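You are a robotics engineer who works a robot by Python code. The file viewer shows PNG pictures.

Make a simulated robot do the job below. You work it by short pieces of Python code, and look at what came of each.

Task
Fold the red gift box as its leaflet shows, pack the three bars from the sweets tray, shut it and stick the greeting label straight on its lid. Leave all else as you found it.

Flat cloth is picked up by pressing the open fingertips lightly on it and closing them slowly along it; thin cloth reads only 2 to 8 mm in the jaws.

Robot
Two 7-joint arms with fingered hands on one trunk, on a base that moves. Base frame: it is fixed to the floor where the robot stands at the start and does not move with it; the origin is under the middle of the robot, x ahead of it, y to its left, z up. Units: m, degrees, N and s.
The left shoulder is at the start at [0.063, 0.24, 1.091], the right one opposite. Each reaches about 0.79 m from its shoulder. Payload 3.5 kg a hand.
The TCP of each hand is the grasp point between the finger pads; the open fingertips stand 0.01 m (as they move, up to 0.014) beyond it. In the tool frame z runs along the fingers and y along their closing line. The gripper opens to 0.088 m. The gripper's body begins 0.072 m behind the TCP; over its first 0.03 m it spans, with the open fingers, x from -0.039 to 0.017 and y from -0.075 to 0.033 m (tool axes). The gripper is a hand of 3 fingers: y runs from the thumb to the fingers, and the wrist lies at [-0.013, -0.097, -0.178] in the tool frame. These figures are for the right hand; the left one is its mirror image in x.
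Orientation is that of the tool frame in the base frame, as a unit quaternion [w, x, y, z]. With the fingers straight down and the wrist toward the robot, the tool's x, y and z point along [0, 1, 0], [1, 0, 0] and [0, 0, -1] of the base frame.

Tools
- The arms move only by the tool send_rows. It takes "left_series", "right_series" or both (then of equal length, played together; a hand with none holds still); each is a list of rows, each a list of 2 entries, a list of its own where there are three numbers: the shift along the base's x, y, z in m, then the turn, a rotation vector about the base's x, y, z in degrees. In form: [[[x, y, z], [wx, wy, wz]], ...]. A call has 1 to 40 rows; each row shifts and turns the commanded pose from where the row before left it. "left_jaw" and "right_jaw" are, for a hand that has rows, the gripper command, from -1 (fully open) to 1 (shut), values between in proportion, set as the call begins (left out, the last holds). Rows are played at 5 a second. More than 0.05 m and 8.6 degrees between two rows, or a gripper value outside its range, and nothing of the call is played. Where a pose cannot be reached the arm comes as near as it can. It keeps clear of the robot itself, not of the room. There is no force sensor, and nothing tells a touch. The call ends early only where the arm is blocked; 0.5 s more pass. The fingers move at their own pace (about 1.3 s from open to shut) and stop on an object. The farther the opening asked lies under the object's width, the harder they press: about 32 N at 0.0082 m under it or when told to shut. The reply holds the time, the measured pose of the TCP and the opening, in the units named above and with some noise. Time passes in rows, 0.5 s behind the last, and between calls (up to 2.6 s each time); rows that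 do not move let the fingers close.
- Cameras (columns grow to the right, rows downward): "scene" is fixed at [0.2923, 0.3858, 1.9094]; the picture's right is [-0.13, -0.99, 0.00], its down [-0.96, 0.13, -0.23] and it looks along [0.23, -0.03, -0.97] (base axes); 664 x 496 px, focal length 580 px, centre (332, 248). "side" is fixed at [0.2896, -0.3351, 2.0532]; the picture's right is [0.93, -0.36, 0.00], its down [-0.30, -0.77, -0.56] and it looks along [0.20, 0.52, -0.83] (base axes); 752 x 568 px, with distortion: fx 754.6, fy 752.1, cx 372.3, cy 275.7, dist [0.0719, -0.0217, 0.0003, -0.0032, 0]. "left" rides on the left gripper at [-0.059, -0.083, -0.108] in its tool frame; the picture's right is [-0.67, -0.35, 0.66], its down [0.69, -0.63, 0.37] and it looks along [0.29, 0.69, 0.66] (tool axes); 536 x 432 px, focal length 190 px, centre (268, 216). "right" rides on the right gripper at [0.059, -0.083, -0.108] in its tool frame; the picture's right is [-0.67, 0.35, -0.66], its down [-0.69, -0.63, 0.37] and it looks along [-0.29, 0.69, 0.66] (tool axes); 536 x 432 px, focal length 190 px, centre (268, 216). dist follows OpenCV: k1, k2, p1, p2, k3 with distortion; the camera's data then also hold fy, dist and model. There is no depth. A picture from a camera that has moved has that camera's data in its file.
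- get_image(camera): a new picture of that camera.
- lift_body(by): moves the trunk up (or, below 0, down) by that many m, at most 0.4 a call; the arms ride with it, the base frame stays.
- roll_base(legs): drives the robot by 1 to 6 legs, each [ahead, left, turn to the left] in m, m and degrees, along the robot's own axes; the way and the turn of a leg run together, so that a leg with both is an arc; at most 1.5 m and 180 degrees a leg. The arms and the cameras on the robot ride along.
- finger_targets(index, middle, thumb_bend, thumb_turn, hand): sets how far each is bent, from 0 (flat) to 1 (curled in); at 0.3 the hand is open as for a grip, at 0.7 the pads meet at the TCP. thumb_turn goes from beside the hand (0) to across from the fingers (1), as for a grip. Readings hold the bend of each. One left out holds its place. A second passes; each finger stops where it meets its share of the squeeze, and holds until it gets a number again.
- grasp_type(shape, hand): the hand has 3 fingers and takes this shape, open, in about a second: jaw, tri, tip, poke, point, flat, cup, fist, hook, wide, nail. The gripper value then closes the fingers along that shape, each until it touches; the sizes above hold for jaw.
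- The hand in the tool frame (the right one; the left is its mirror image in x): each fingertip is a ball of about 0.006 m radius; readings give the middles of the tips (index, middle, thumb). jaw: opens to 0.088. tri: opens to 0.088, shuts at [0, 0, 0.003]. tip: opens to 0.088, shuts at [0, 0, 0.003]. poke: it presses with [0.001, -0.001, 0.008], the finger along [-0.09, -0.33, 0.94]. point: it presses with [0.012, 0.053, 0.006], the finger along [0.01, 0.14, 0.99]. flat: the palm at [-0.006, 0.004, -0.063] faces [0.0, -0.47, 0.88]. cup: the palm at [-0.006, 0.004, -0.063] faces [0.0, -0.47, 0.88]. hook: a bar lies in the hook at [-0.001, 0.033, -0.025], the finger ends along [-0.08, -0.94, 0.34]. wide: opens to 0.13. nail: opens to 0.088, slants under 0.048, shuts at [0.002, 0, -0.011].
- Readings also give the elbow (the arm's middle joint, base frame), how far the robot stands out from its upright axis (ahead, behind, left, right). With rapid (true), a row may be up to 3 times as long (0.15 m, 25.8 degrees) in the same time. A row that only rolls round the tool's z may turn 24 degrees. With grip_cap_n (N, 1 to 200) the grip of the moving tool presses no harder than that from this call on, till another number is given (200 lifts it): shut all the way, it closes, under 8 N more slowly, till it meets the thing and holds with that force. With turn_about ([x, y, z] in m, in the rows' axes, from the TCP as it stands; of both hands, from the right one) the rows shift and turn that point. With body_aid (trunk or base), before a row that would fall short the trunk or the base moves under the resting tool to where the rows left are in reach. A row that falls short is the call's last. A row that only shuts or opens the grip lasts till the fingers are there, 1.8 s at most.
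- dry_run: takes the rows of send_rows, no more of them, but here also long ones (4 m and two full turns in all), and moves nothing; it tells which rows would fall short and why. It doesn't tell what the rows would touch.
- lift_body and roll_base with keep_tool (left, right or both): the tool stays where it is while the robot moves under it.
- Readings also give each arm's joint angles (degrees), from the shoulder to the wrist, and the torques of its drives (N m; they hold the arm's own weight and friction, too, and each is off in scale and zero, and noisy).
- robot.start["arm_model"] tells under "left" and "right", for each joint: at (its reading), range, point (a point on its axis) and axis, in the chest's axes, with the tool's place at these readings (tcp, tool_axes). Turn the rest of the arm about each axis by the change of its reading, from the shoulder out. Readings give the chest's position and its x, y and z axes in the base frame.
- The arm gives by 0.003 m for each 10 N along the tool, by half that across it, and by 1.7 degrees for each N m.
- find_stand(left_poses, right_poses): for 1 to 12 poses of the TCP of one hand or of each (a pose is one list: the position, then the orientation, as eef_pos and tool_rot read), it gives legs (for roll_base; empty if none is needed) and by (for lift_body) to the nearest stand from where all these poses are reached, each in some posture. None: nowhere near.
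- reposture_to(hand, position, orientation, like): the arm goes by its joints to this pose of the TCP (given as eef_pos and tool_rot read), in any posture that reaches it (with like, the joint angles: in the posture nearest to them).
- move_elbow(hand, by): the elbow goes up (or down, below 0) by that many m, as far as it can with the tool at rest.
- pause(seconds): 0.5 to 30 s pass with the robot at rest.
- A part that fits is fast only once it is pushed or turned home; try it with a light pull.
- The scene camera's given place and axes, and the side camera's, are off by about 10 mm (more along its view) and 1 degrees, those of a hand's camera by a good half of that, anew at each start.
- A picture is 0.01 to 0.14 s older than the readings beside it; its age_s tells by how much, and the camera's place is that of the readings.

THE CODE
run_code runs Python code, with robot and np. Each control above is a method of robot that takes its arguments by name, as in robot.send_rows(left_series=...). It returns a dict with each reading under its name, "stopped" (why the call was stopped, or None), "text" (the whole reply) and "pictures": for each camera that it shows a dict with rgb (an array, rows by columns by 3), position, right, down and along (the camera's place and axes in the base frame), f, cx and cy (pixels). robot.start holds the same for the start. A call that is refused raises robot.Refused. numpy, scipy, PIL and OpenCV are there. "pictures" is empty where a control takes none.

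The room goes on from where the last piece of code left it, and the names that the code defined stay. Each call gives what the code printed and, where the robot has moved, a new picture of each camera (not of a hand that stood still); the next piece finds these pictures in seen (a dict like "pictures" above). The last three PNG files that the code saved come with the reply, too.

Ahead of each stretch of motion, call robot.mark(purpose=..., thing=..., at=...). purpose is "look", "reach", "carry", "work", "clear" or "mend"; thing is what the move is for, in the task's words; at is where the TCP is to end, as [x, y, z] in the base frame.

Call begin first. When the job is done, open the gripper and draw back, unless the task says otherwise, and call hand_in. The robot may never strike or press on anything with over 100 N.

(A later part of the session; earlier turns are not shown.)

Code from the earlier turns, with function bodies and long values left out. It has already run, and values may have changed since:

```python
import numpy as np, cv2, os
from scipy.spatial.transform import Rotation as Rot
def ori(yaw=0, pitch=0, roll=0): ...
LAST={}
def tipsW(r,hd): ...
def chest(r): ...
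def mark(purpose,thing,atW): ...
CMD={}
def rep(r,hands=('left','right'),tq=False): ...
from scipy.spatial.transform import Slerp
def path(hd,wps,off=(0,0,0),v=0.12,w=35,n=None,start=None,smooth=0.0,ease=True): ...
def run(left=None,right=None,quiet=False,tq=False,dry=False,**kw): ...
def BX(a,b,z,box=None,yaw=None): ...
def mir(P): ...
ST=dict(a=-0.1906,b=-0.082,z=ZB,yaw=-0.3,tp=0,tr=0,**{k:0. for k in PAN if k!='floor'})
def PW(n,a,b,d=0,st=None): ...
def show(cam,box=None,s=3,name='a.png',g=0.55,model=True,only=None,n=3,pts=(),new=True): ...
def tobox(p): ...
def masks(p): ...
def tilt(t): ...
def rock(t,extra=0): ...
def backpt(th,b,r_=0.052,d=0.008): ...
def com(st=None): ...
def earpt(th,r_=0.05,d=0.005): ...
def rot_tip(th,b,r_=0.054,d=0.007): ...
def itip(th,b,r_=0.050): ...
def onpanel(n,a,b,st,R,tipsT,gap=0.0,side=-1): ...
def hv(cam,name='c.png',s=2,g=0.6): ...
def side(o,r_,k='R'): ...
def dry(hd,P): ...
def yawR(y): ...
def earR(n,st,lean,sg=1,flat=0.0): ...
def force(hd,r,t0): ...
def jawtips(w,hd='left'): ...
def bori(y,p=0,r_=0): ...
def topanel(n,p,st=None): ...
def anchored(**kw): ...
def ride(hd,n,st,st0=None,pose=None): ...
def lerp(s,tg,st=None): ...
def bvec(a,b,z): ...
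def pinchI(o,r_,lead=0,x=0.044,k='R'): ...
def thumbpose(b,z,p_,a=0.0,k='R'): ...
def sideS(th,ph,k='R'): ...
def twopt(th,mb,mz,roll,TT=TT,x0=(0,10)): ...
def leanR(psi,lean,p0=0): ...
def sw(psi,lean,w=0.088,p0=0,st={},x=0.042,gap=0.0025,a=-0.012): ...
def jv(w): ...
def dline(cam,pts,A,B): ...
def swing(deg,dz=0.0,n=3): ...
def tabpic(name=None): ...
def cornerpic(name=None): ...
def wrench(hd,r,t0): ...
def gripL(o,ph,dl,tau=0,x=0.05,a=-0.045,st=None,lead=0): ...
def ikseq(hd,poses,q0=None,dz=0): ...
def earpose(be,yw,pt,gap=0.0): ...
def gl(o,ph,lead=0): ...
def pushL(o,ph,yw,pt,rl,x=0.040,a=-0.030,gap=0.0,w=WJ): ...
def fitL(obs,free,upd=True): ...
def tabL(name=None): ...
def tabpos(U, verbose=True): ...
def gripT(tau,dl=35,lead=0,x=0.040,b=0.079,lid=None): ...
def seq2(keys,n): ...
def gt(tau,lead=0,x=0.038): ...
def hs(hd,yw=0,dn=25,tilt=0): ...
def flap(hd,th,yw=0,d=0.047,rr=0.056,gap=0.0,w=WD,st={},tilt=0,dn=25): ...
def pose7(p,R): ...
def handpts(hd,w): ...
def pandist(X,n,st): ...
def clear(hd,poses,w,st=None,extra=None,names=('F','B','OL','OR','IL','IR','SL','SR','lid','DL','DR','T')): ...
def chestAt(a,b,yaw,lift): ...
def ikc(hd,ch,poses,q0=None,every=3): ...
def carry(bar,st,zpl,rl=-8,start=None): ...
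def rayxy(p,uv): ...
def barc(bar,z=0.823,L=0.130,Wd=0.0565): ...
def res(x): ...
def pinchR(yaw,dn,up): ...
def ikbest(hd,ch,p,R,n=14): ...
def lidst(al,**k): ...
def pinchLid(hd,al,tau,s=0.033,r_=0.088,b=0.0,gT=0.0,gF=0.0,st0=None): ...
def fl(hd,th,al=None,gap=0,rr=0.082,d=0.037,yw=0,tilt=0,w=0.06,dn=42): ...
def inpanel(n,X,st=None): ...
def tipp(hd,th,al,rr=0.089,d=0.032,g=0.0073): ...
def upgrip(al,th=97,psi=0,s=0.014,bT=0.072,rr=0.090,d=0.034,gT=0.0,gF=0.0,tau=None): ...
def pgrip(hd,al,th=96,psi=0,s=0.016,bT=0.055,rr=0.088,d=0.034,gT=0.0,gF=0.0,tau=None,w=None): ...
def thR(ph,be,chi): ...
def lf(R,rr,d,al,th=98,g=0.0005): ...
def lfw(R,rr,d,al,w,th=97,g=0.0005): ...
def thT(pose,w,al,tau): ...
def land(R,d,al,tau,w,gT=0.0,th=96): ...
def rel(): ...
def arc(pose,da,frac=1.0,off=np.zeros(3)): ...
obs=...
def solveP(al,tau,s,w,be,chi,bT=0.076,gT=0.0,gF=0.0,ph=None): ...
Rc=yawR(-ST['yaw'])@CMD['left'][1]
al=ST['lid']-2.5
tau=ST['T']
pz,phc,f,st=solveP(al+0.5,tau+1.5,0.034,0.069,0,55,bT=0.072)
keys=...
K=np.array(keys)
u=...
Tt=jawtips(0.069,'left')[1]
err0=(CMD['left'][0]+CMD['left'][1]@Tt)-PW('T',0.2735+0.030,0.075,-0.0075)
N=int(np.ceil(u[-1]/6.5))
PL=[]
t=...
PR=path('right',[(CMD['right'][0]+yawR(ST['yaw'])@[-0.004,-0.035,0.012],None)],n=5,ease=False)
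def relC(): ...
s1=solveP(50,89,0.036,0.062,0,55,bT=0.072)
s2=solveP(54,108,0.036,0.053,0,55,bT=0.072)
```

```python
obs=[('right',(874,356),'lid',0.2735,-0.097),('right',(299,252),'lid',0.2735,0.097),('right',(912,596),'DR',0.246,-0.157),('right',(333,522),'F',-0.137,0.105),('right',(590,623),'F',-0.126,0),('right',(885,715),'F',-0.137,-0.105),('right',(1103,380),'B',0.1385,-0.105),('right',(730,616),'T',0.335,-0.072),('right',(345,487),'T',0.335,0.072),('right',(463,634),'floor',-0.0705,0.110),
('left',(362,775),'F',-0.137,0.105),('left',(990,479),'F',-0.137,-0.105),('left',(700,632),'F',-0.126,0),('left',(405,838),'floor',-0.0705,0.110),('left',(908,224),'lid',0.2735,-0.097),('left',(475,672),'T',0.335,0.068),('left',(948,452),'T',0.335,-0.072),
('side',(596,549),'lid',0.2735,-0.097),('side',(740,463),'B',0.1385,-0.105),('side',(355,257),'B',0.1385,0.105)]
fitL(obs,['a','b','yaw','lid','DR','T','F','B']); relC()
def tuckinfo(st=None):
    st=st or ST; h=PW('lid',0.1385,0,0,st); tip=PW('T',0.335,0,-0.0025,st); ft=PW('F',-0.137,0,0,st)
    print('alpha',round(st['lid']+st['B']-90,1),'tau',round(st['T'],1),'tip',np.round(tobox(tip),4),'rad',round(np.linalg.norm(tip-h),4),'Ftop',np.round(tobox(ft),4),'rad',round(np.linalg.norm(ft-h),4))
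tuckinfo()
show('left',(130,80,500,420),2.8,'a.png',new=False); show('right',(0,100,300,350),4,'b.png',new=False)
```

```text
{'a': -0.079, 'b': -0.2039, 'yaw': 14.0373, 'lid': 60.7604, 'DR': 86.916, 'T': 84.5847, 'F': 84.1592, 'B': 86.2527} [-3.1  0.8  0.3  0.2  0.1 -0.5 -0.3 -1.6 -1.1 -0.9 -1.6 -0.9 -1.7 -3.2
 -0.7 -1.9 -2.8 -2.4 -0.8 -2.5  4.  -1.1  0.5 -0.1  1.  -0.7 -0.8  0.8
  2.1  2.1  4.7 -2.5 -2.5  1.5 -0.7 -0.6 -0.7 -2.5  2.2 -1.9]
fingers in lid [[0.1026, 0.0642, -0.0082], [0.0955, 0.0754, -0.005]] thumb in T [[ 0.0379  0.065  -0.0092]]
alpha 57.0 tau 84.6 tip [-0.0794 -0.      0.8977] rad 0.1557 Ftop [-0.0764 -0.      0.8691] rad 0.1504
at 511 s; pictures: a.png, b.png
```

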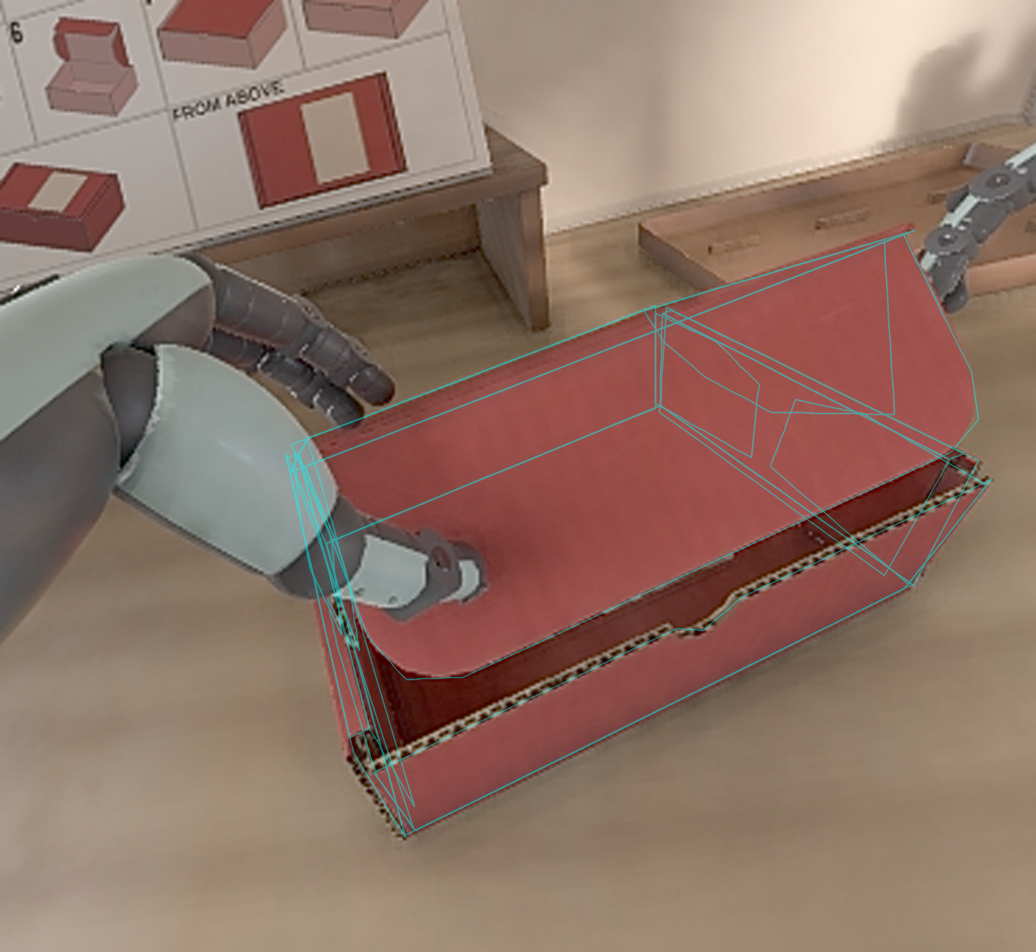

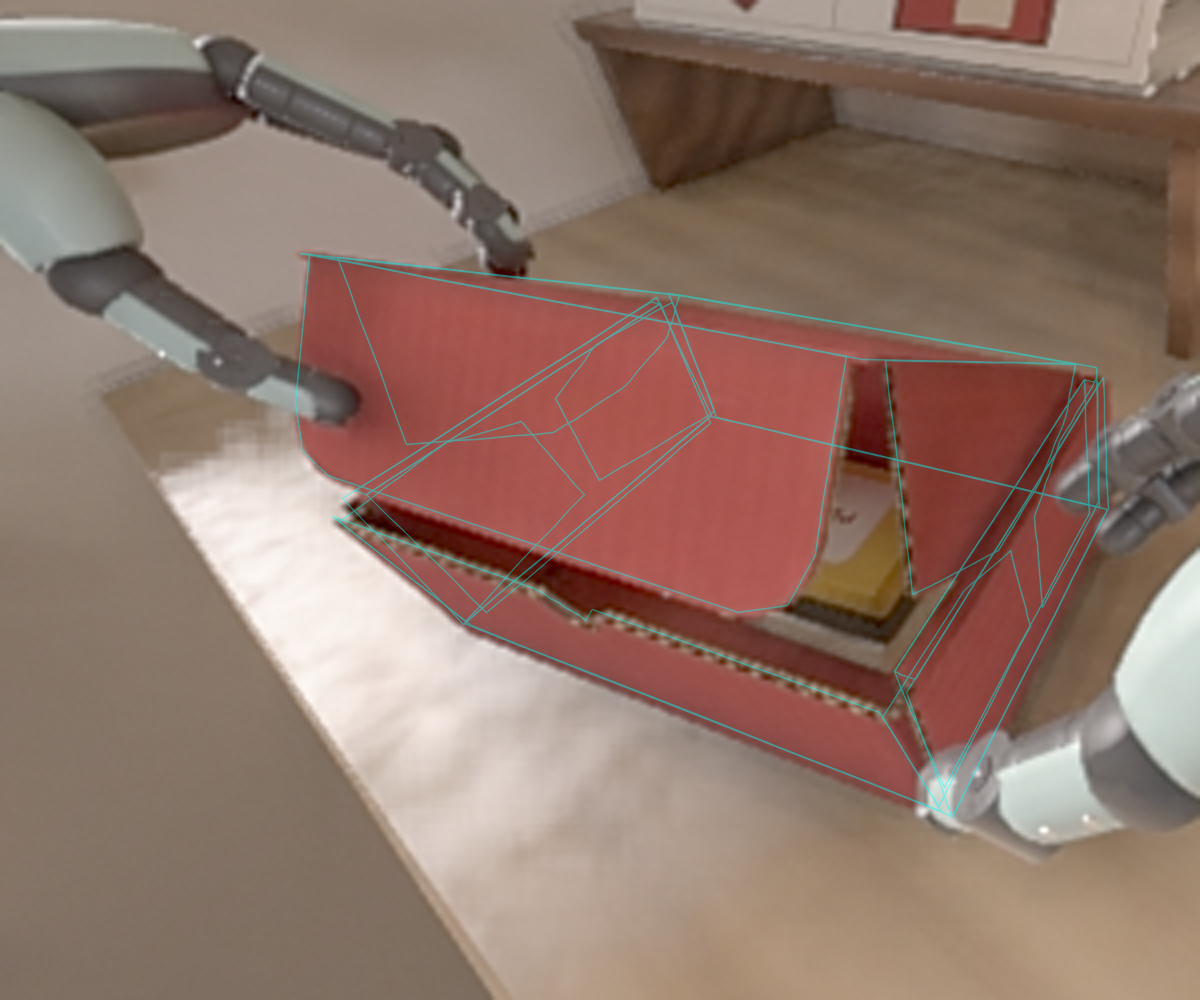

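```python
ST.update(B=87.5,lid=59.5,F=85); 
fitL(obs,['a','b','yaw','lid','T','F']); tuckinfo(); relC()
for args in ((56,80,0.040,0.087,0,55),(59,90,0.040,0.082,0,55),(62,101,0.038,0.076,0,55),(68,101,0.036,0.074,0,55),(72,100,0.034,0.072,0,55)):
    pz,ph,f,st=solveP(*args,bT=0.062); print(args,round(ph,1),np.round(f,4).tolist()); tuckinfo(st); clear('left',[pz],args[3],st); print('   ',ikseq('left',[pz])[0])
```

```text
{'a': -0.0781, 'b': -0.2036, 'yaw': 14.1278, 'lid': 59.4158, 'T': 85.1218, 'F': 83.299} [-3.3  0.7 -0.3  0.2 -0.1 -0.4 -0.3 -1.4 -1.  -0.9 -1.4 -0.9 -1.9 -3.2
 -0.6 -2.  -2.9 -2.3 -0.3 -2.9  4.2 -0.8  0.3 -0.2  0.9 -0.8 -1.1 -0.2
  2.5  1.9  4.9 -2.4 -2.5  1.5 -0.8 -0.6 -0.9 -2.4  1.9 -1.7]
alpha 56.9 tau 85.1 tip [-0.0804 -0.      0.8977] rad 0.1552 Ftop [-0.0774  0.      0.869 ] rad 0.1499
fingers in lid [[0.1021, 0.0641, -0.0083], [0.0949, 0.0754, -0.0051]] thumb in T [[ 0.0377  0.065  -0.0089]]
(56, 80, 0.04, 0.087, 0, 55) 2.7 [[0.0654, 0.0568, -0.0144], [0.0612, 0.0682, -0.0075]]
alpha 56.0 tau 80 tip [-0.0839 -0.      0.9039] rad 0.1599 Ftop [-0.0774  0.      0.869 ] rad 0.1499
left {'lid': '-2@0/5', 'DL': '21@0/6', 'T': '-2@0/10'}
    (array([ 61,  63, -61, 105,  63, -50, 102]), np.float64(0.0), 38, array([-0.44,  0.13,  1.1 ]), array([-0.23, -0.06,  1.06]))
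(59, 90, 0.04, 0.082, 0, 55) -3.4 [[0.0656, 0.0568, -0.0141], [0.0611, 0.0682, -0.0075]]
alpha 59.0 tau 90 tip [-0.077  0.     0.889] rad 0.1506 Ftop [-0.0774  0.      0.869 ] rad 0.1499
left {'F': '33@0/10', 'lid': '-2@0/5', 'DL': '18@0/13', 'T': '-2@0/10'}
    (array([ 56,  62, -59, 108,  51, -49, 106]), np.float64(0.0001), 36, array([-0.45,  0.14,  1.08]), array([-0.25, -0.06,  1.05]))
(62, 101, 0.038, 0.076, 0, 55) -8.0 [[0.0646, 0.0568, -0.014], [0.0599, 0.0682, -0.0075]]
alpha 62.0 tau 101 tip [-0.0671 -0.      0.8762] rad 0.1397 Ftop [-0.0774  0.      0.869 ] rad 0.1499
left {'F': '26@0/10', 'lid': '-2@0/5', 'DL': '13@0/13', 'T': '-2@0/10'}
    (array([ 53,  60, -57, 108,  42, -48, 108]), np.float64(0.0), 35, array([-0.45,  0.14,  1.07]), array([-0.25, -0.07,  1.03]))
(68, 101, 0.036, 0.074, 0, 55) -13.4 [[0.0661, 0.0568, -0.014], [0.0614, 0.0682, -0.0075]]
alpha 68.0 tau 101 tip [-0.0668 -0.      0.8616] rad 0.1397 Ftop [-0.0774  0.      0.869 ] rad 0.1499
left {'F': '14@0/10', 'IL': '34@0/11', 'SL': '34@0/11', 'lid': '-2@0/5', 'DL': '14@0/13', 'T': '-2@0/10'}
    (array([ 47,  59, -54, 110,  30, -47, 110]), np.float64(0.0), 34, array([-0.47,  0.13,  1.05]), array([-0.27, -0.07,  1.01]))
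(72, 100, 0.034, 0.072, 0, 55) -16.7 [[0.0682, 0.0568, -0.0141], [0.0636, 0.0682, -0.0075]]
alpha 72.0 tau 100 tip [-0.0669  0.      0.8521] rad 0.1407 Ftop [-0.0774  0.      0.869 ] rad 0.1499
left {'F': '7@0/10', 'OL': '36@0/12', 'IL': '30@0/11', 'SL': '30@0/11', 'lid': '-2@0/5', 'DL': '16@0/13', 'T': '-2@0/10'}
    (array([ 44,  57, -53, 111,  23, -46, 112]), np.float64(0.0), 33, array([-0.47,  0.13,  1.03]), array([-0.28, -0.07,  1.  ]))
at 511 s; pictures: none, as the robot has not moved
```

```python
sA=solveP(57,84,0.042,0.087,0,55,bT=0.064,gF=0.001)
p0,R0_=CMD['left']; t0=p0+R0_@jawtips(0.053,'left')[1]; t1=sA[0][0]+sA[0][1]@jawtips(0.087,'left')[1]
print(np.round(tobox(t0),4),np.round(tobox(t1),4),np.round(tobox(tipsW(LAST['r'],'left')[2]),4))
sl=Slerp([0,1],Rot.from_matrix([R0_,sA[0][1]])); PL=[]
for f_,w_ in ((0.25,0.068),(0.55,0.082),(0.85,0.087),(1,0.087)):
    R=sl(f_).as_matrix(); PL.append((t0+(t1-t0)*f_-R@jawtips(w_,'left')[1],R))
r=run(left=PL,left_jaw=-1); relC()
ST['T']=84
show('left',(130,80,500,420),2.8,'a.png'); show('right',(0,100,300,350),4,'b.png')
```

```text
[-0.0666  0.0705  0.9184] [-0.073   0.064   0.9165] [-0.0708  0.065   0.9204]
L t512.7 p[-0.1169 -0.1492  0.917 ] ypr[ 13.7   0.9 -35.1] w0.0804 err[-0.3 -2.5 -1.1] 0.2deg
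   q [ 58  62 -58 108  56 -51 105] elb [-0.45  0.14  1.09] bend [0.32, 0.28, 0.19, 0.99] tips [[-0.0711, -0.1434, 0.9179], [-0.0675, -0.131, 0.9101], [-0.1698, -0.1627, 0.9174]]
fingers in lid [[0.0684, 0.0566, -0.0115], [0.0587, 0.0678, -0.0085]] thumb in T [[ 0.0451  0.062  -0.0135]]
at 517 s; pictures: scene, left, side, a.png, b.png
```

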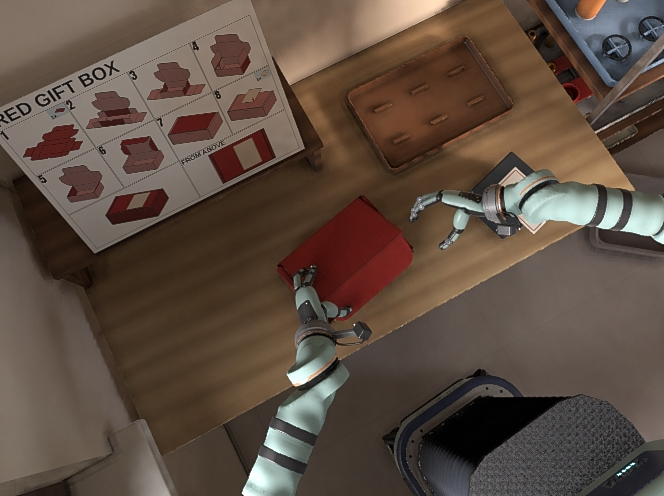

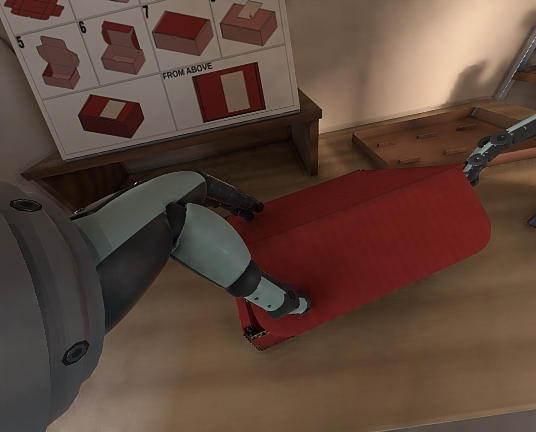

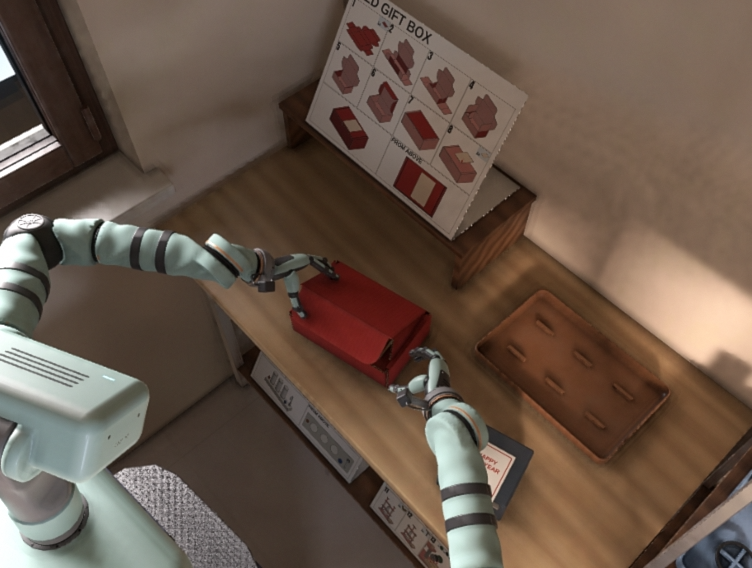

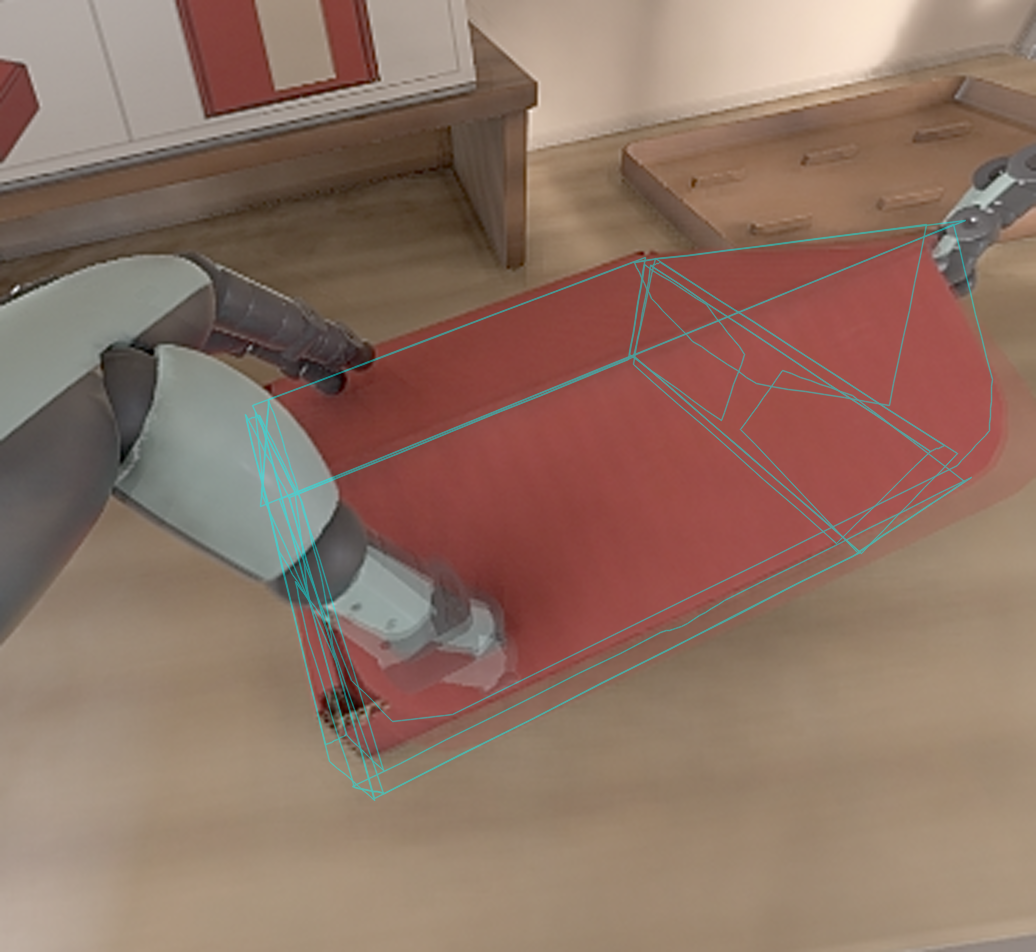

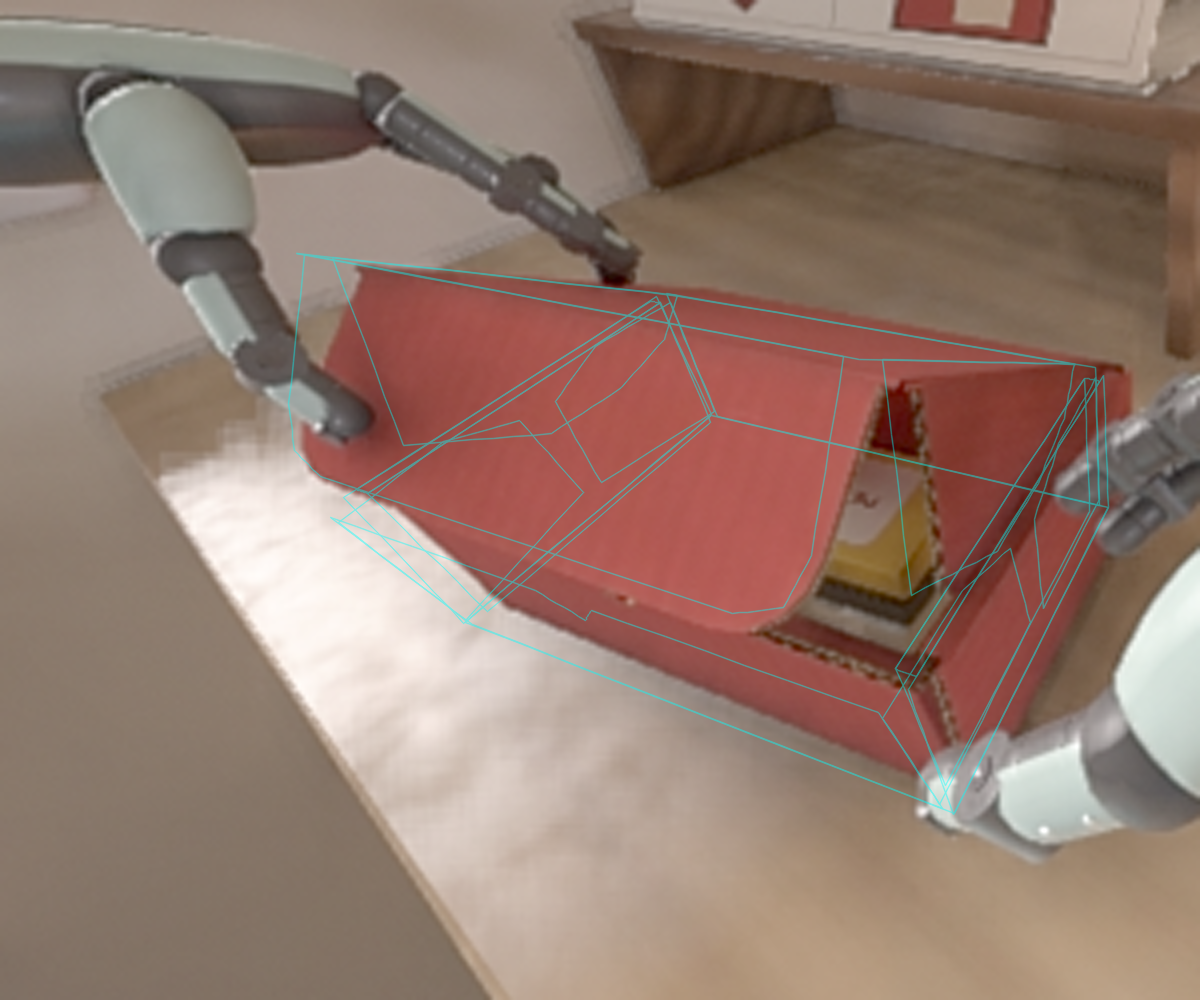

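```python
g=robot.get_image(camera='left'); print([k for k in g.keys()])
try: rep(g)
except Exception as e: print(e)
show('left',(130,80,500,420),2.8,'a.png',n=1); show('right',(0,100,300,350),4,'b.png',n=1); show('side',(240,200,480,420),4,'c.png',n=2)
```

```text
['stopped', 'text', 'taken', 'pictures']
'left_eef_pos'
at 522 s; pictures: a.png, b.png, c.png
```

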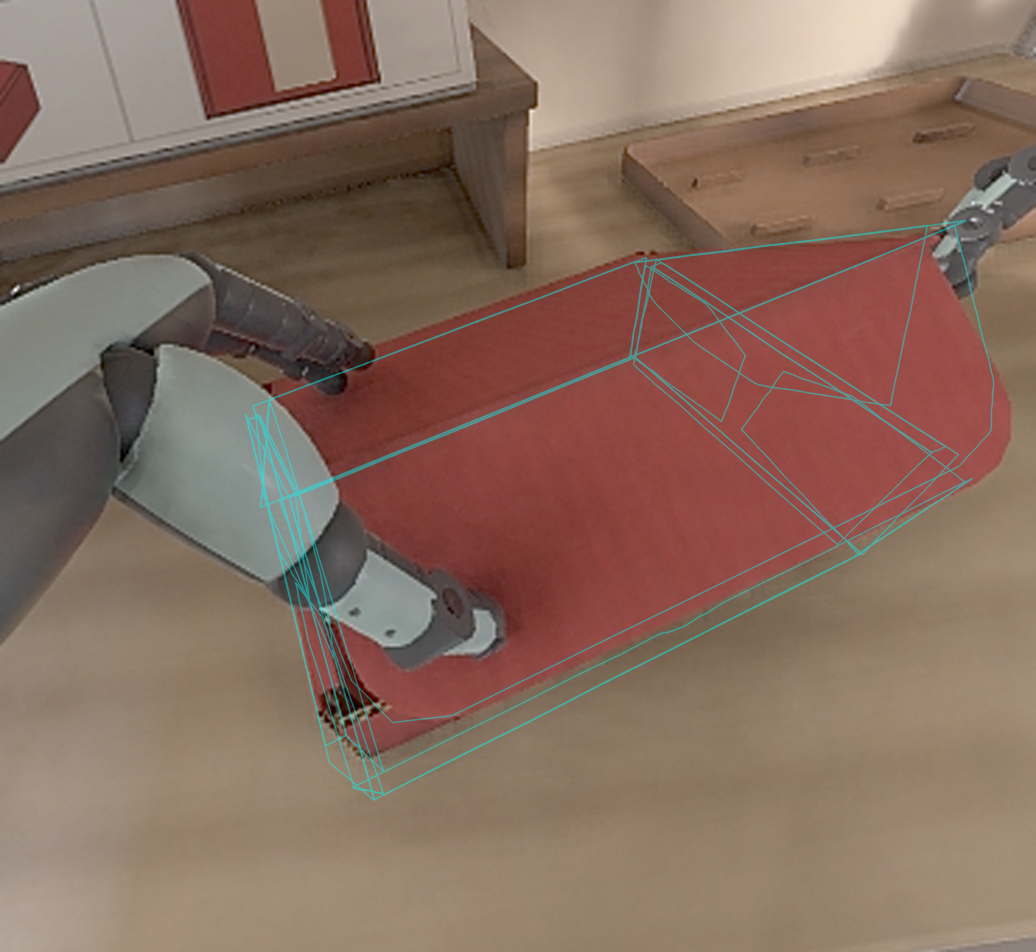

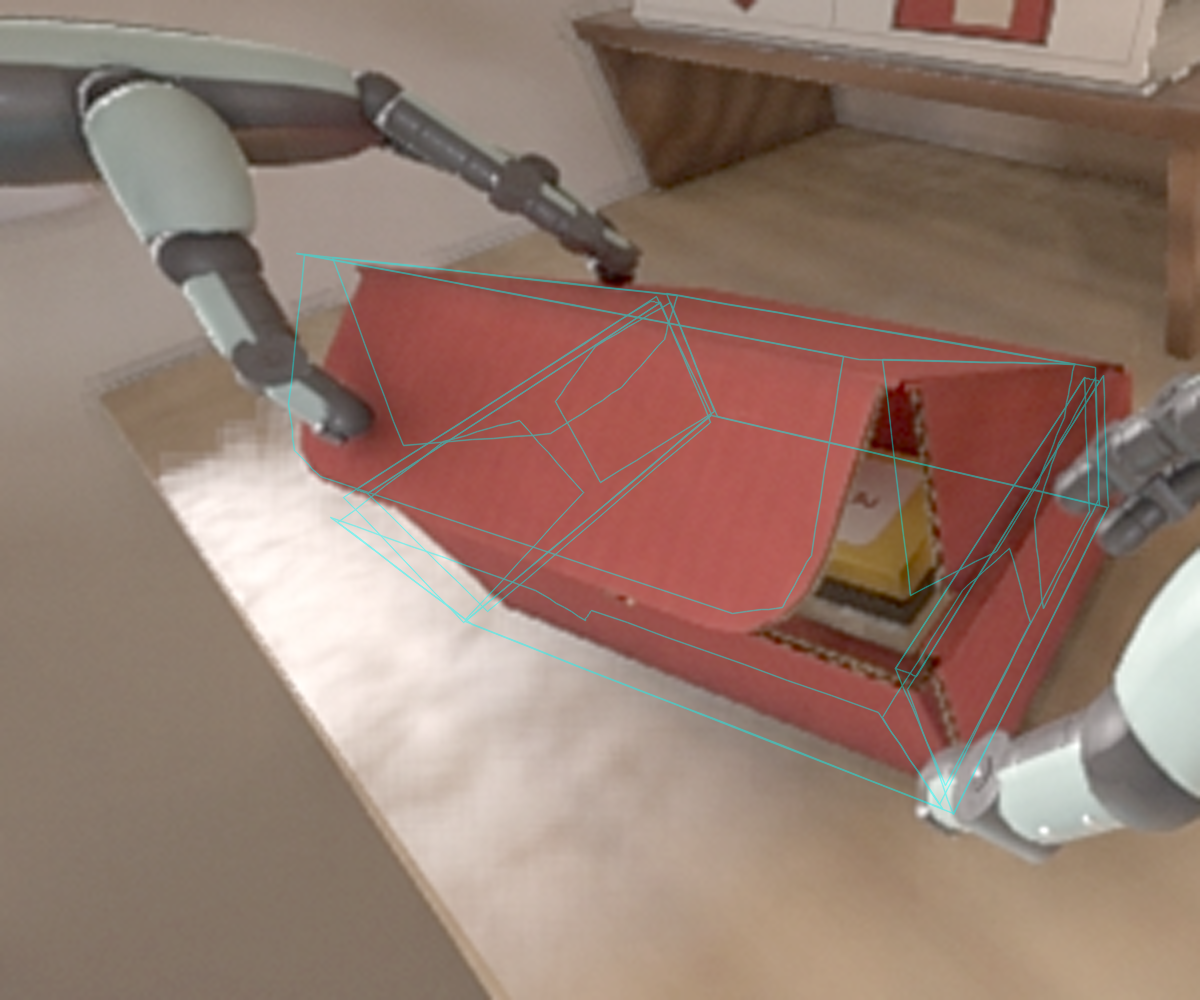

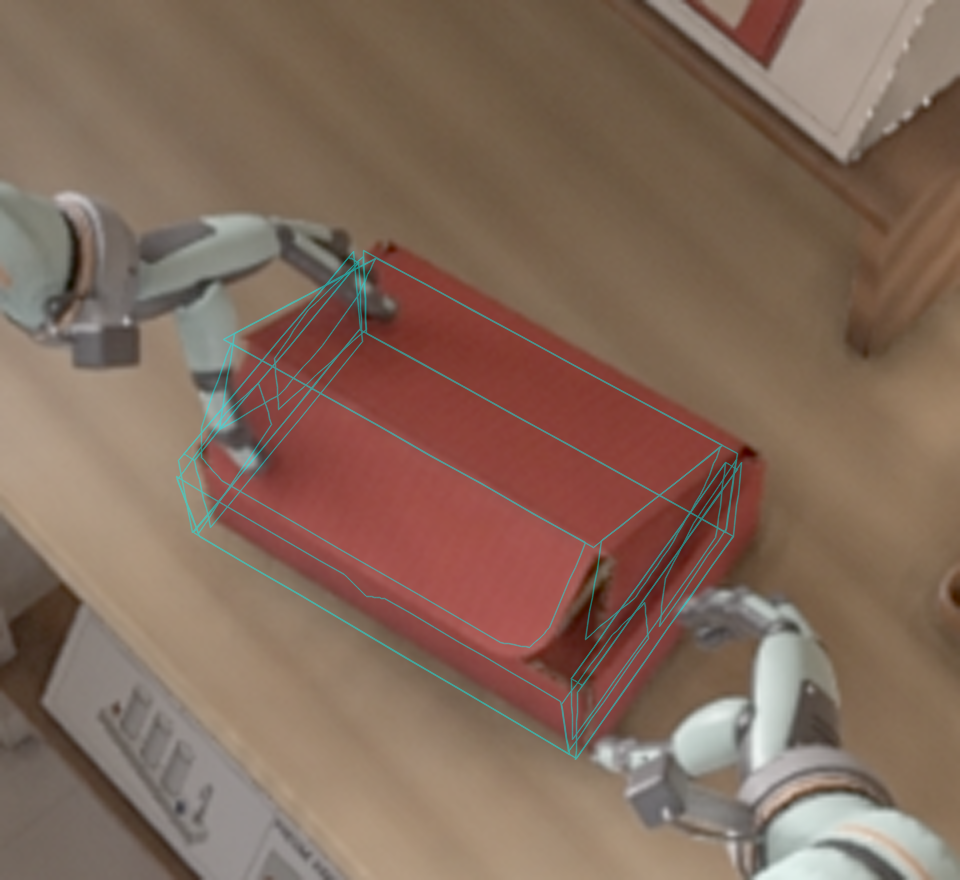

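```python
r=robot.pause(seconds=0.5); rep(r,('left',))
obs=[('right',(914,382),'lid',0.2735,-0.097),('right',(356,267),'lid',0.2735,0.097),('right',(945,590),'DR',0.246,-0.157),('right',(630,602),'F',-0.126,0),('right',(905,685),'F',-0.137,-0.105),('right',(1125,370),'B',0.1385,-0.105),('right',(725,630),'T',0.335,-0.072),('right',(335,482),'T',0.335,0.072),('right',(505,606),'floor',-0.0705,0.110),
('left',(333,725),'F',-0.137,0.105),('left',(368,757),'floor',-0.0705,0.110),('left',(922,236),'lid',0.2735,-0.097),('left',(645,251),'B',0.1385,-0.105),('left',(268,386),'B',0.1385,0.105),('left',(985,478),'T',0.335,-0.072),
('side',(615,552),'lid',0.2735,-0.097),('side',(757,450),'B',0.1385,-0.105),('side',(385,240),'B',0.1385,0.105)]
fitL(obs,['a','b','yaw','lid','T','F']); relC(); tuckinfo()
show('left',(130,80,500,420),2.8,'a.png',n=1); show('right',(0,100,300,350),4,'b.png',new=False)
```

```text
L t524.8 p[-0.1167 -0.1486  0.9164] ypr[ 13.7   0.9 -35. ] w0.0760 err[-0.1 -1.9 -1.7] 0.2deg
   q [ 58  62 -58 108  56 -51 105] elb [-0.45  0.14  1.09] bend [0.31, 0.3, 0.38, 0.97] tips [[-0.0687, -0.1427, 0.9175], [-0.0697, -0.1312, 0.9092], [-0.1619, -0.1617, 0.9159]]
{'a': -0.0645, 'b': -0.2052, 'yaw': 13.0578, 'lid': 63.9694, 'T': 66.0391, 'F': 82.4463} [-4.   0.4  0.4  0.6  1.2  0.6 -1.3 -2.3  1.6 -0.6 -1.2 -3.9 -1.6 -1.4
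 -2.4 -0.3 -1.2 -2.3  5.7 -0.2  0.1 -1.6  5.   0.6 -1.1 -2.4 -3.1 -1.8
 -2.5 -1.  -2.   0.1  0.8 -1.8  1.4 -1.2]
fingers in lid [[0.0771, 0.0618, -0.0111], [0.0717, 0.0732, -0.0046]] thumb in T [[ 0.0427  0.0643 -0.0082]]
alpha 61.5 tau 66.0 tip [-0.0964  0.      0.9   ] rad 0.1714 Ftop [-0.0784 -0.      0.8689] rad 0.1509
at 526 s; pictures: scene, side, a.png, b.png
```

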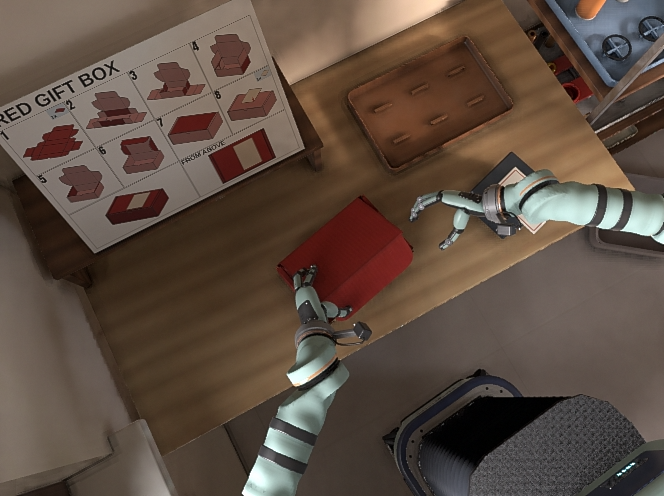

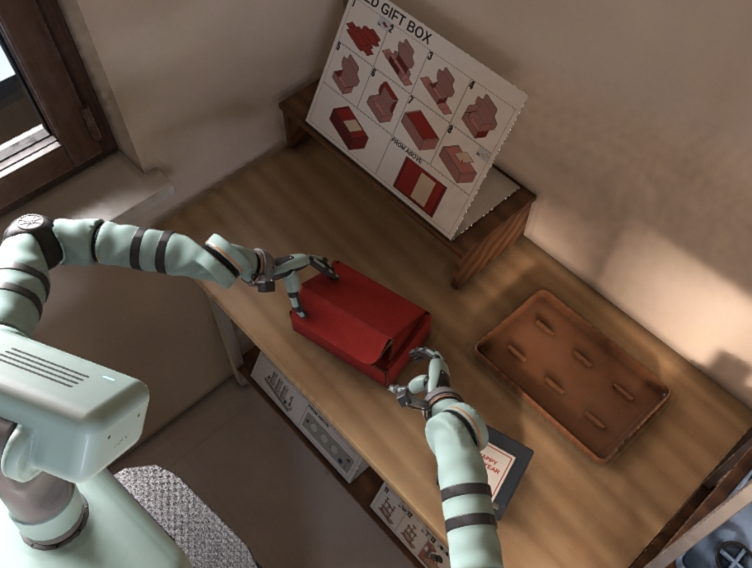

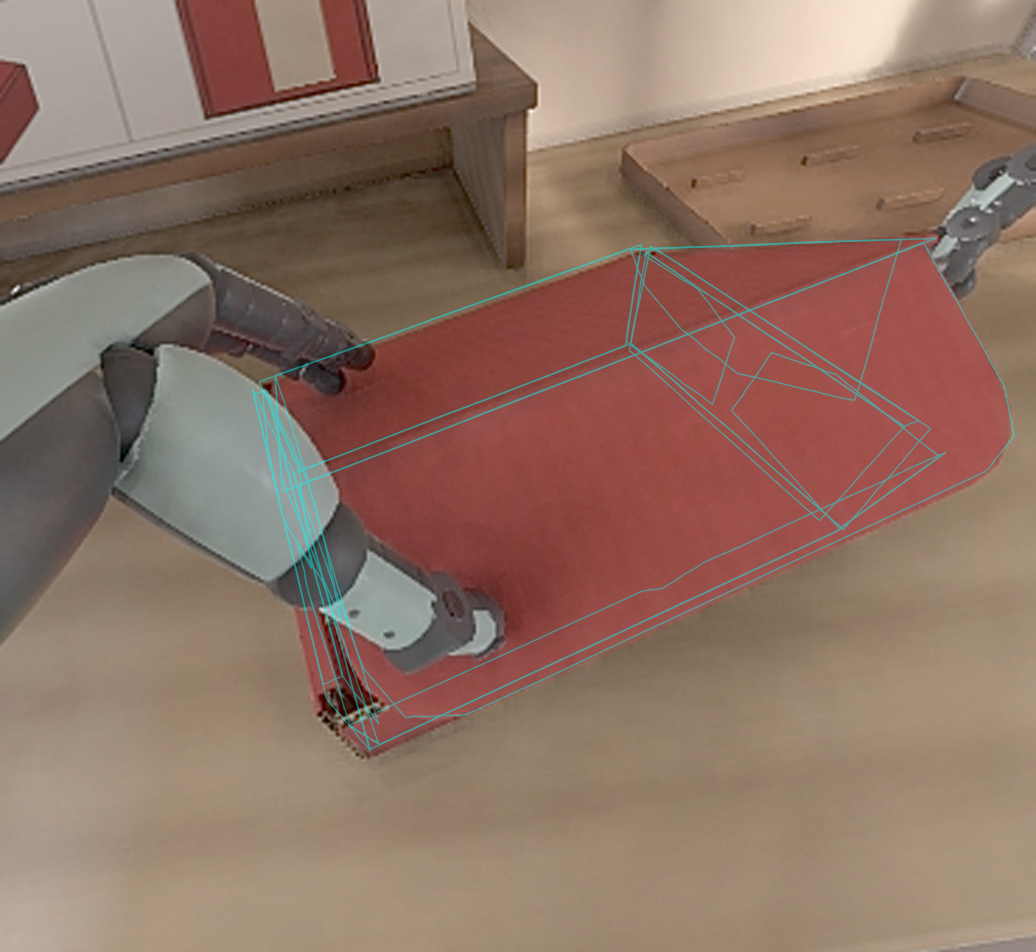

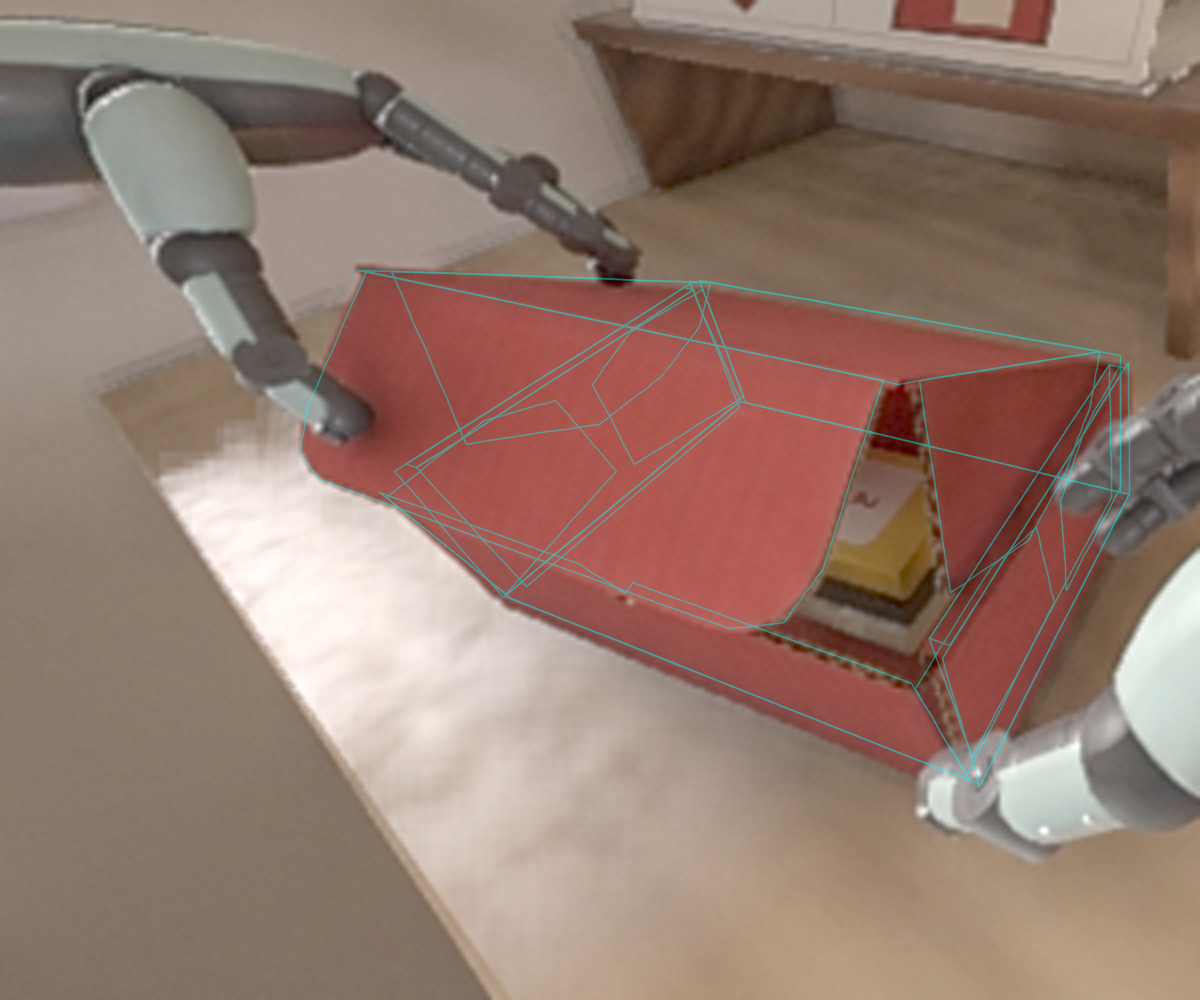

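```python
WB=0.072
def backstop(al,chi=25,bF=0.02,zF=0.857,gB=0.0,gL=0.0,w=WB,ph=None):
    st=dict(ST,**lidst(al)); F,Tt=jawtips(w,'left')
    def pose(ph):
        R=thR(ph,0,chi); return onpanel('B',0.0695+zF-0.802,bF,{},R,F,gap=gB+0.001)
    if ph is None:
        lo,hi=-10,80
        for _ in range(30):
            ph=(lo+hi)/2; p,R=pose(ph)
            if -inpanel('lid',p+R@Tt,st)[0,2]-0.0075>gL: hi=ph
            else: lo=ph
    p,R=pose(ph); return (p,R),ph,inpanel('lid',p+R@Tt,st)[0]-[0.1385,0,0],st
for chi in (25,35):
  for al in (59,70,90):
    pz,ph,t,st=backstop(al,chi); print(chi,al,round(ph,1),np.round(t,4)); clear('left',[pz],WB,st,names=('B','lid','OL','SL','T')); print('   ',ikseq('left',[pz])[0])
WR_=0.045
def pushT(al,tau,s=0.032,b=0.012,yw=20,pt=60,gap=0.0,rl=0):
    st=dict(ST,**lidst(al,T=tau))
    return onpanel('T',0.2735+s,b,st,ori(ST['yaw']+yw,pt,rl),jawtips(WR_,'right')[0],gap=gap),st
ch=chest(LAST['r'])
for yw,pt,rl in ((20,60,0),(35,60,0),(20,50,0),(30,55,15)):
    G=[pushT(al,tau,yw=yw,pt=pt,rl=rl) for al,tau in ((59,55),(59,78),(59,100),(70,100))]
    pre=pushT(59,55,yw=yw,pt=pt,gap=0.02,rl=rl)[0]
    P=path('right',[(BX(-0.15,-0.13,0.93),Slerp([0,1],Rot.from_matrix([CMD['right'][1],pre[1]]))(0.6).as_matrix()),(pre[0]+yawR(13)@[-0.02,-0.02,0],pre[1]),pre]+[g[0] for g in G])
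    P+=path('right',[(BX(-0.16,-0.03,0.89),None),(np.array([-0.24,-0.60,0.88]),pinchR(16+yw,0,True)),(np.array([-0.181,-0.5765,0.8747]),None)],start=P[-1])
    print((yw,pt,rl),len(P)); ikc('right',ch,P,every=4)
    clear('right',[g[0] for g in G],WR_,[g[1] for g in G])
```

```text
25 59 38.7 [ 0.0654  0.021  -0.0075]
left {'B': '-0@0/5', 'lid': '-2@0/10', 'OL': '19@0/14', 'SL': '17@0/14'}
    (array([ 66,  37, -56,  48, 129, -55,  65]), np.float64(0.0001), 35, array([-0.37,  0.03,  1.06]), array([-0.09, -0.02,  1.  ]))
25 70 30.1 [ 0.0671  0.021  -0.0075]
left {'B': '-2@0/9', 'lid': '-2@0/10', 'OL': '17@0/14', 'SL': '14@0/14'}
    (array([ 63,  40, -56,  57, 123, -44,  59]), np.float64(0.0), 40, array([-0.38,  0.05,  1.05]), array([-0.11, -0.02,  0.98]))
25 90 13.3 [ 0.0721  0.021  -0.0075]
left {'B': '-7@0/9', 'lid': '-8@0/9', 'OL': '12@0/14', 'SL': '8@0/14'}
    (array([ 57,  43, -58,  66, 117, -24,  43]), np.float64(0.0002), 47, array([-0.4 ,  0.07,  1.03]), array([-0.14, -0.03,  0.95]))
35 59 38.8 [ 0.0657  0.0205 -0.0075]
left {'B': '-0@0/5', 'lid': '-2@0/10', 'OL': '32@0/9', 'SL': '28@0/9'}
    (array([ 72,  34, -59,  40, 129, -65,  64]), np.float64(0.0), 34, array([-0.35,  0.01,  1.08]), array([-0.07, -0.03,  1.02]))
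35 70 30.1 [ 0.0674  0.0205 -0.0075]
left {'B': '-0@0/5', 'lid': '-2@0/10', 'OL': '30@0/9', 'SL': '26@0/9'}
    (array([ 68,  39, -60,  53, 121, -52,  62]), np.float64(0.0), 43, array([-0.37,  0.04,  1.07]), array([-0.09, -0.03,  1.01]))
35 90 13.2 [ 0.0722  0.0205 -0.0075]
left {'B': '-0@0/5', 'lid': '-2@0/10', 'OL': '26@0/14', 'SL': '21@0/9'}
    (array([ 64,  45, -65,  68, 105, -27,  58]), np.float64(0.0), 59, array([-0.39,  0.07,  1.06]), array([-0.14, -0.04,  0.98]))
(20, 60, 0) 46
   0 [ 48  48 -46  98  78 -39  61] e0.0000 m 46 elb [-0.36 -0.73  1.02] wr [-0.17 -0.52  1.02]
   4 [ 36  46 -38 114  43 -43  74] e0.0000 m 29 elb [-0.41 -0.74  0.97] wr [-0.25 -0.51  1.01]
   8 [ 22  35 -35 124   9 -44  69] e0.0000 m 19 elb [-0.47 -0.72  0.91] wr [-0.32 -0.48  0.99]
   12 [ 19  14 -40 112 -30 -33  63] e0.0000 m 31 elb [-0.5  -0.61  0.87] wr [-0.34 -0.39  0.94]
   16 [ 20   1 -37  96 -53 -20  69] e0.0001 m 24 elb [-0.51 -0.55  0.86] wr [-0.32 -0.34  0.91]
   20 [ 13  -5 -30  91 -77  -7  78] e0.0001 m 17 elb [-0.54 -0.53  0.86] wr [-0.32 -0.35  0.87]
   24 [  9   8 -38 107 -58 -18  71] e0.0000 m 30 elb [-0.56 -0.59  0.85] wr [-0.37 -0.38  0.89]
   28 [ -8  -1 -20 112 -79  15  68] e0.0001 m 21 elb [-0.65 -0.57  0.86] wr [-0.38 -0.46  0.87]
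   32 [-12  -2  -4 111 -66  40  50] e0.0000 m 21 elb [-0.67 -0.57  0.86] wr [-0.38 -0.55  0.84]
   36 [-11   3   8 103 -57  60  40] e0.0000 m 25 elb [-0.66 -0.6   0.86] wr [-0.38 -0.63  0.81]
   40 [ -9   9  16  93 -51  77  34] e0.0000 m 31 elb [-0.65 -0.64  0.86] wr [-0.38 -0.71  0.79]
   44 [  0  10  16  84 -51  77  32] e0.0000 m 32 elb [-0.6  -0.63  0.86] wr [-0.33 -0.7   0.78]
   45 [  2   9  16  82 -51  77  31] e0.0000 m 32 elb [-0.59 -0.63  0.86] wr [-0.32 -0.69  0.78]
right {'F': '6@2/10', 'lid': '20@3/6', 'T': '-2@0/5'}
(35, 60, 0) 44
   0 [ 48  48 -46  97  79 -39  59] e0.0000 m 46 elb [-0.36 -0.73  1.02] wr [-0.17 -0.52  1.02]
   4 [ 35  48 -39 112  49 -35  63] e0.0000 m 31 elb [-0.41 -0.75  0.98] wr [-0.24 -0.52  1.  ]
   8 [ 23  38 -34 120  21 -28  52] e0.0000 m 24 elb [-0.46 -0.73  0.92] wr [-0.3  -0.5   0.98]
   12 [ 23  18 -38 108  -6 -14  36] e0.0000 m 36 elb [-0.47 -0.63  0.88] wr [-0.3  -0.41  0.94]
   16 [ 26  10 -36  91 -12  -3  32] e0.0000 m 33 elb [-0.46 -0.59  0.88] wr [-0.27 -0.38  0.9 ]
   20 [ 20  12 -36  95 -14   0  31] e0.0000 m 34 elb [-0.49 -0.6   0.87] wr [-0.3  -0.4   0.88]
   24 [ 12  20 -37 109 -12  -3  32] e0.0000 m 34 elb [-0.53 -0.65  0.87] wr [-0.34 -0.44  0.89]
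   28 [  3  28 -28 109 -15  20  28] e0.0000 m 34 elb [-0.57 -0.7   0.88] wr [-0.34 -0.53  0.86]
   32 [ -2  34 -20 103 -16  45  23] e0.0000 m 41 elb [-0.6  -0.74  0.9 ] wr [-0.35 -0.62  0.83]
   36 [ -4  38 -14  92 -18  71  18] e0.0000 m 52 elb [-0.6  -0.76  0.91] wr [-0.34 -0.7   0.8 ]
   40 [  0  39 -12  79 -20  86  16] e0.0000 m 61 elb [-0.58 -0.76  0.91] wr [-0.32 -0.74  0.78]
   43 [  8  36 -14  73 -21  85  17] e0.0000 m 59 elb [-0.54 -0.74  0.91] wr [-0.28 -0.72  0.78]
right {'F': '4@2/10', 'lid': '19@3/6', 'T': '-2@0/5'}
(20, 50, 0) 44
   0 [ 49  48 -46  98  78 -40  62] e0.0000 m 46 elb [-0.36 -0.73  1.02] wr [-0.17 -0.52  1.02]
   4 [ 37  48 -40 116  44 -46  75] e0.0000 m 28 elb [-0.4  -0.75  0.98] wr [-0.25 -0.51  1.02]
   8 [ 28  36 -40 125  13 -53  73] e0.0000 m 19 elb [-0.44 -0.71  0.93] wr [-0.32 -0.46  1.  ]
   12 [ 30  19 -49 114 -17 -53  69] e0.0000 m 29 elb [-0.44 -0.62  0.89] wr [-0.34 -0.36  0.97]
   16 [ 33  13 -49  99 -27 -43  75] e0.0000 m 36 elb [-0.43 -0.59  0.89] wr [-0.31 -0.34  0.93]
   20 [ 27  15 -50 103 -32 -42  76] e0.0000 m 38 elb [-0.46 -0.61  0.88] wr [-0.33 -0.35  0.91]
   24 [ 19  24 -50 117 -32 -43  75] e0.0000 m 27 elb [-0.5  -0.66  0.88] wr [-0.37 -0.4   0.92]
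   28 [  1  27 -34 118 -77 -15 102] e0.0001 m 25 elb [-0.58 -0.7   0.88] wr [-0.38 -0.49  0.89]
   32 [   2   47  -40  113 -112  -43  165] e0.0000 m 6 elb [-0.57 -0.78  0.94] wr [-0.38 -0.58  0.84]
   36 [ 19  66 -68 102 -90 -90 170] e0.0981 m 2 elb [-0.5  -0.83  1.01] wr [-0.38 -0.67  0.81]
   40 [  17   65  -64   91  -90 -101  170] e0.1808 m 2 elb [-0.5  -0.83  1.01] wr [-0.36 -0.71  0.79]
   43 [ 23  60 -65  85 -90 -98 170] e0.1827 m 2 elb [-0.48 -0.81  0.99] wr [-0.32 -0.69  0.78]
right {'F': '12@3/0', 'lid': '17@3/6', 'T': '-2@1/5'}
(30, 55, 15) 43
   0 [ 48  48 -46  98  78 -39  61] e0.0000 m 46 elb [-0.37 -0.73  1.02] wr [-0.18 -0.52  1.02]
   4 [ 32  47 -37 116  43 -37  69] e0.0000 m 28 elb [-0.43 -0.75  0.97] wr [-0.26 -0.52  1.  ]
   8 [ 23  30 -35 119  14 -35  61] e0.0000 m 24 elb [-0.47 -0.69  0.9 ] wr [-0.31 -0.46  0.98]
   12 [ 24  12 -38 107  -7 -27  54] e0.0000 m 34 elb [-0.47 -0.6   0.88] wr [-0.31 -0.38  0.95]
   16 [ 23   7 -35  93 -16 -13  51] e0.0000 m 30 elb [-0.48 -0.58  0.87] wr [-0.29 -0.37  0.9 ]
   20 [ 17  12 -37 102 -15 -14  52] e0.0000 m 34 elb [-0.51 -0.61  0.86] wr [-0.32 -0.39  0.9 ]
   24 [  8  20 -34 113 -17  -8  51] e0.0000 m 30 elb [-0.55 -0.66  0.87] wr [-0.35 -0.45  0.9 ]
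   28 [ -2  24 -23 112 -23  18  44] e0.0000 m 32 elb [-0.6  -0.69  0.87] wr [-0.36 -0.54  0.86]
   32 [ -8  27 -11 104 -25  46  34] e0.0000 m 40 elb [-0.63 -0.71  0.89] wr [-0.36 -0.63  0.83]
   36 [ -8  30  -4  91 -27  72  25] e0.0000 m 52 elb [-0.63 -0.73  0.89] wr [-0.36 -0.71  0.79]
   40 [  0  30  -4  80 -28  80  21] e0.0000 m 52 elb [-0.58 -0.72  0.89] wr [-0.32 -0.72  0.78]
   42 [  4  29  -5  76 -29  80  21] e0.0000 m 51 elb [-0.56 -0.72  0.89] wr [-0.3  -0.71  0.78]
right {'F': '14@3/0', 'lid': '17@3/7', 'T': '-2@2/5'}
at 526 s; pictures: none, as the robot has not moved
```

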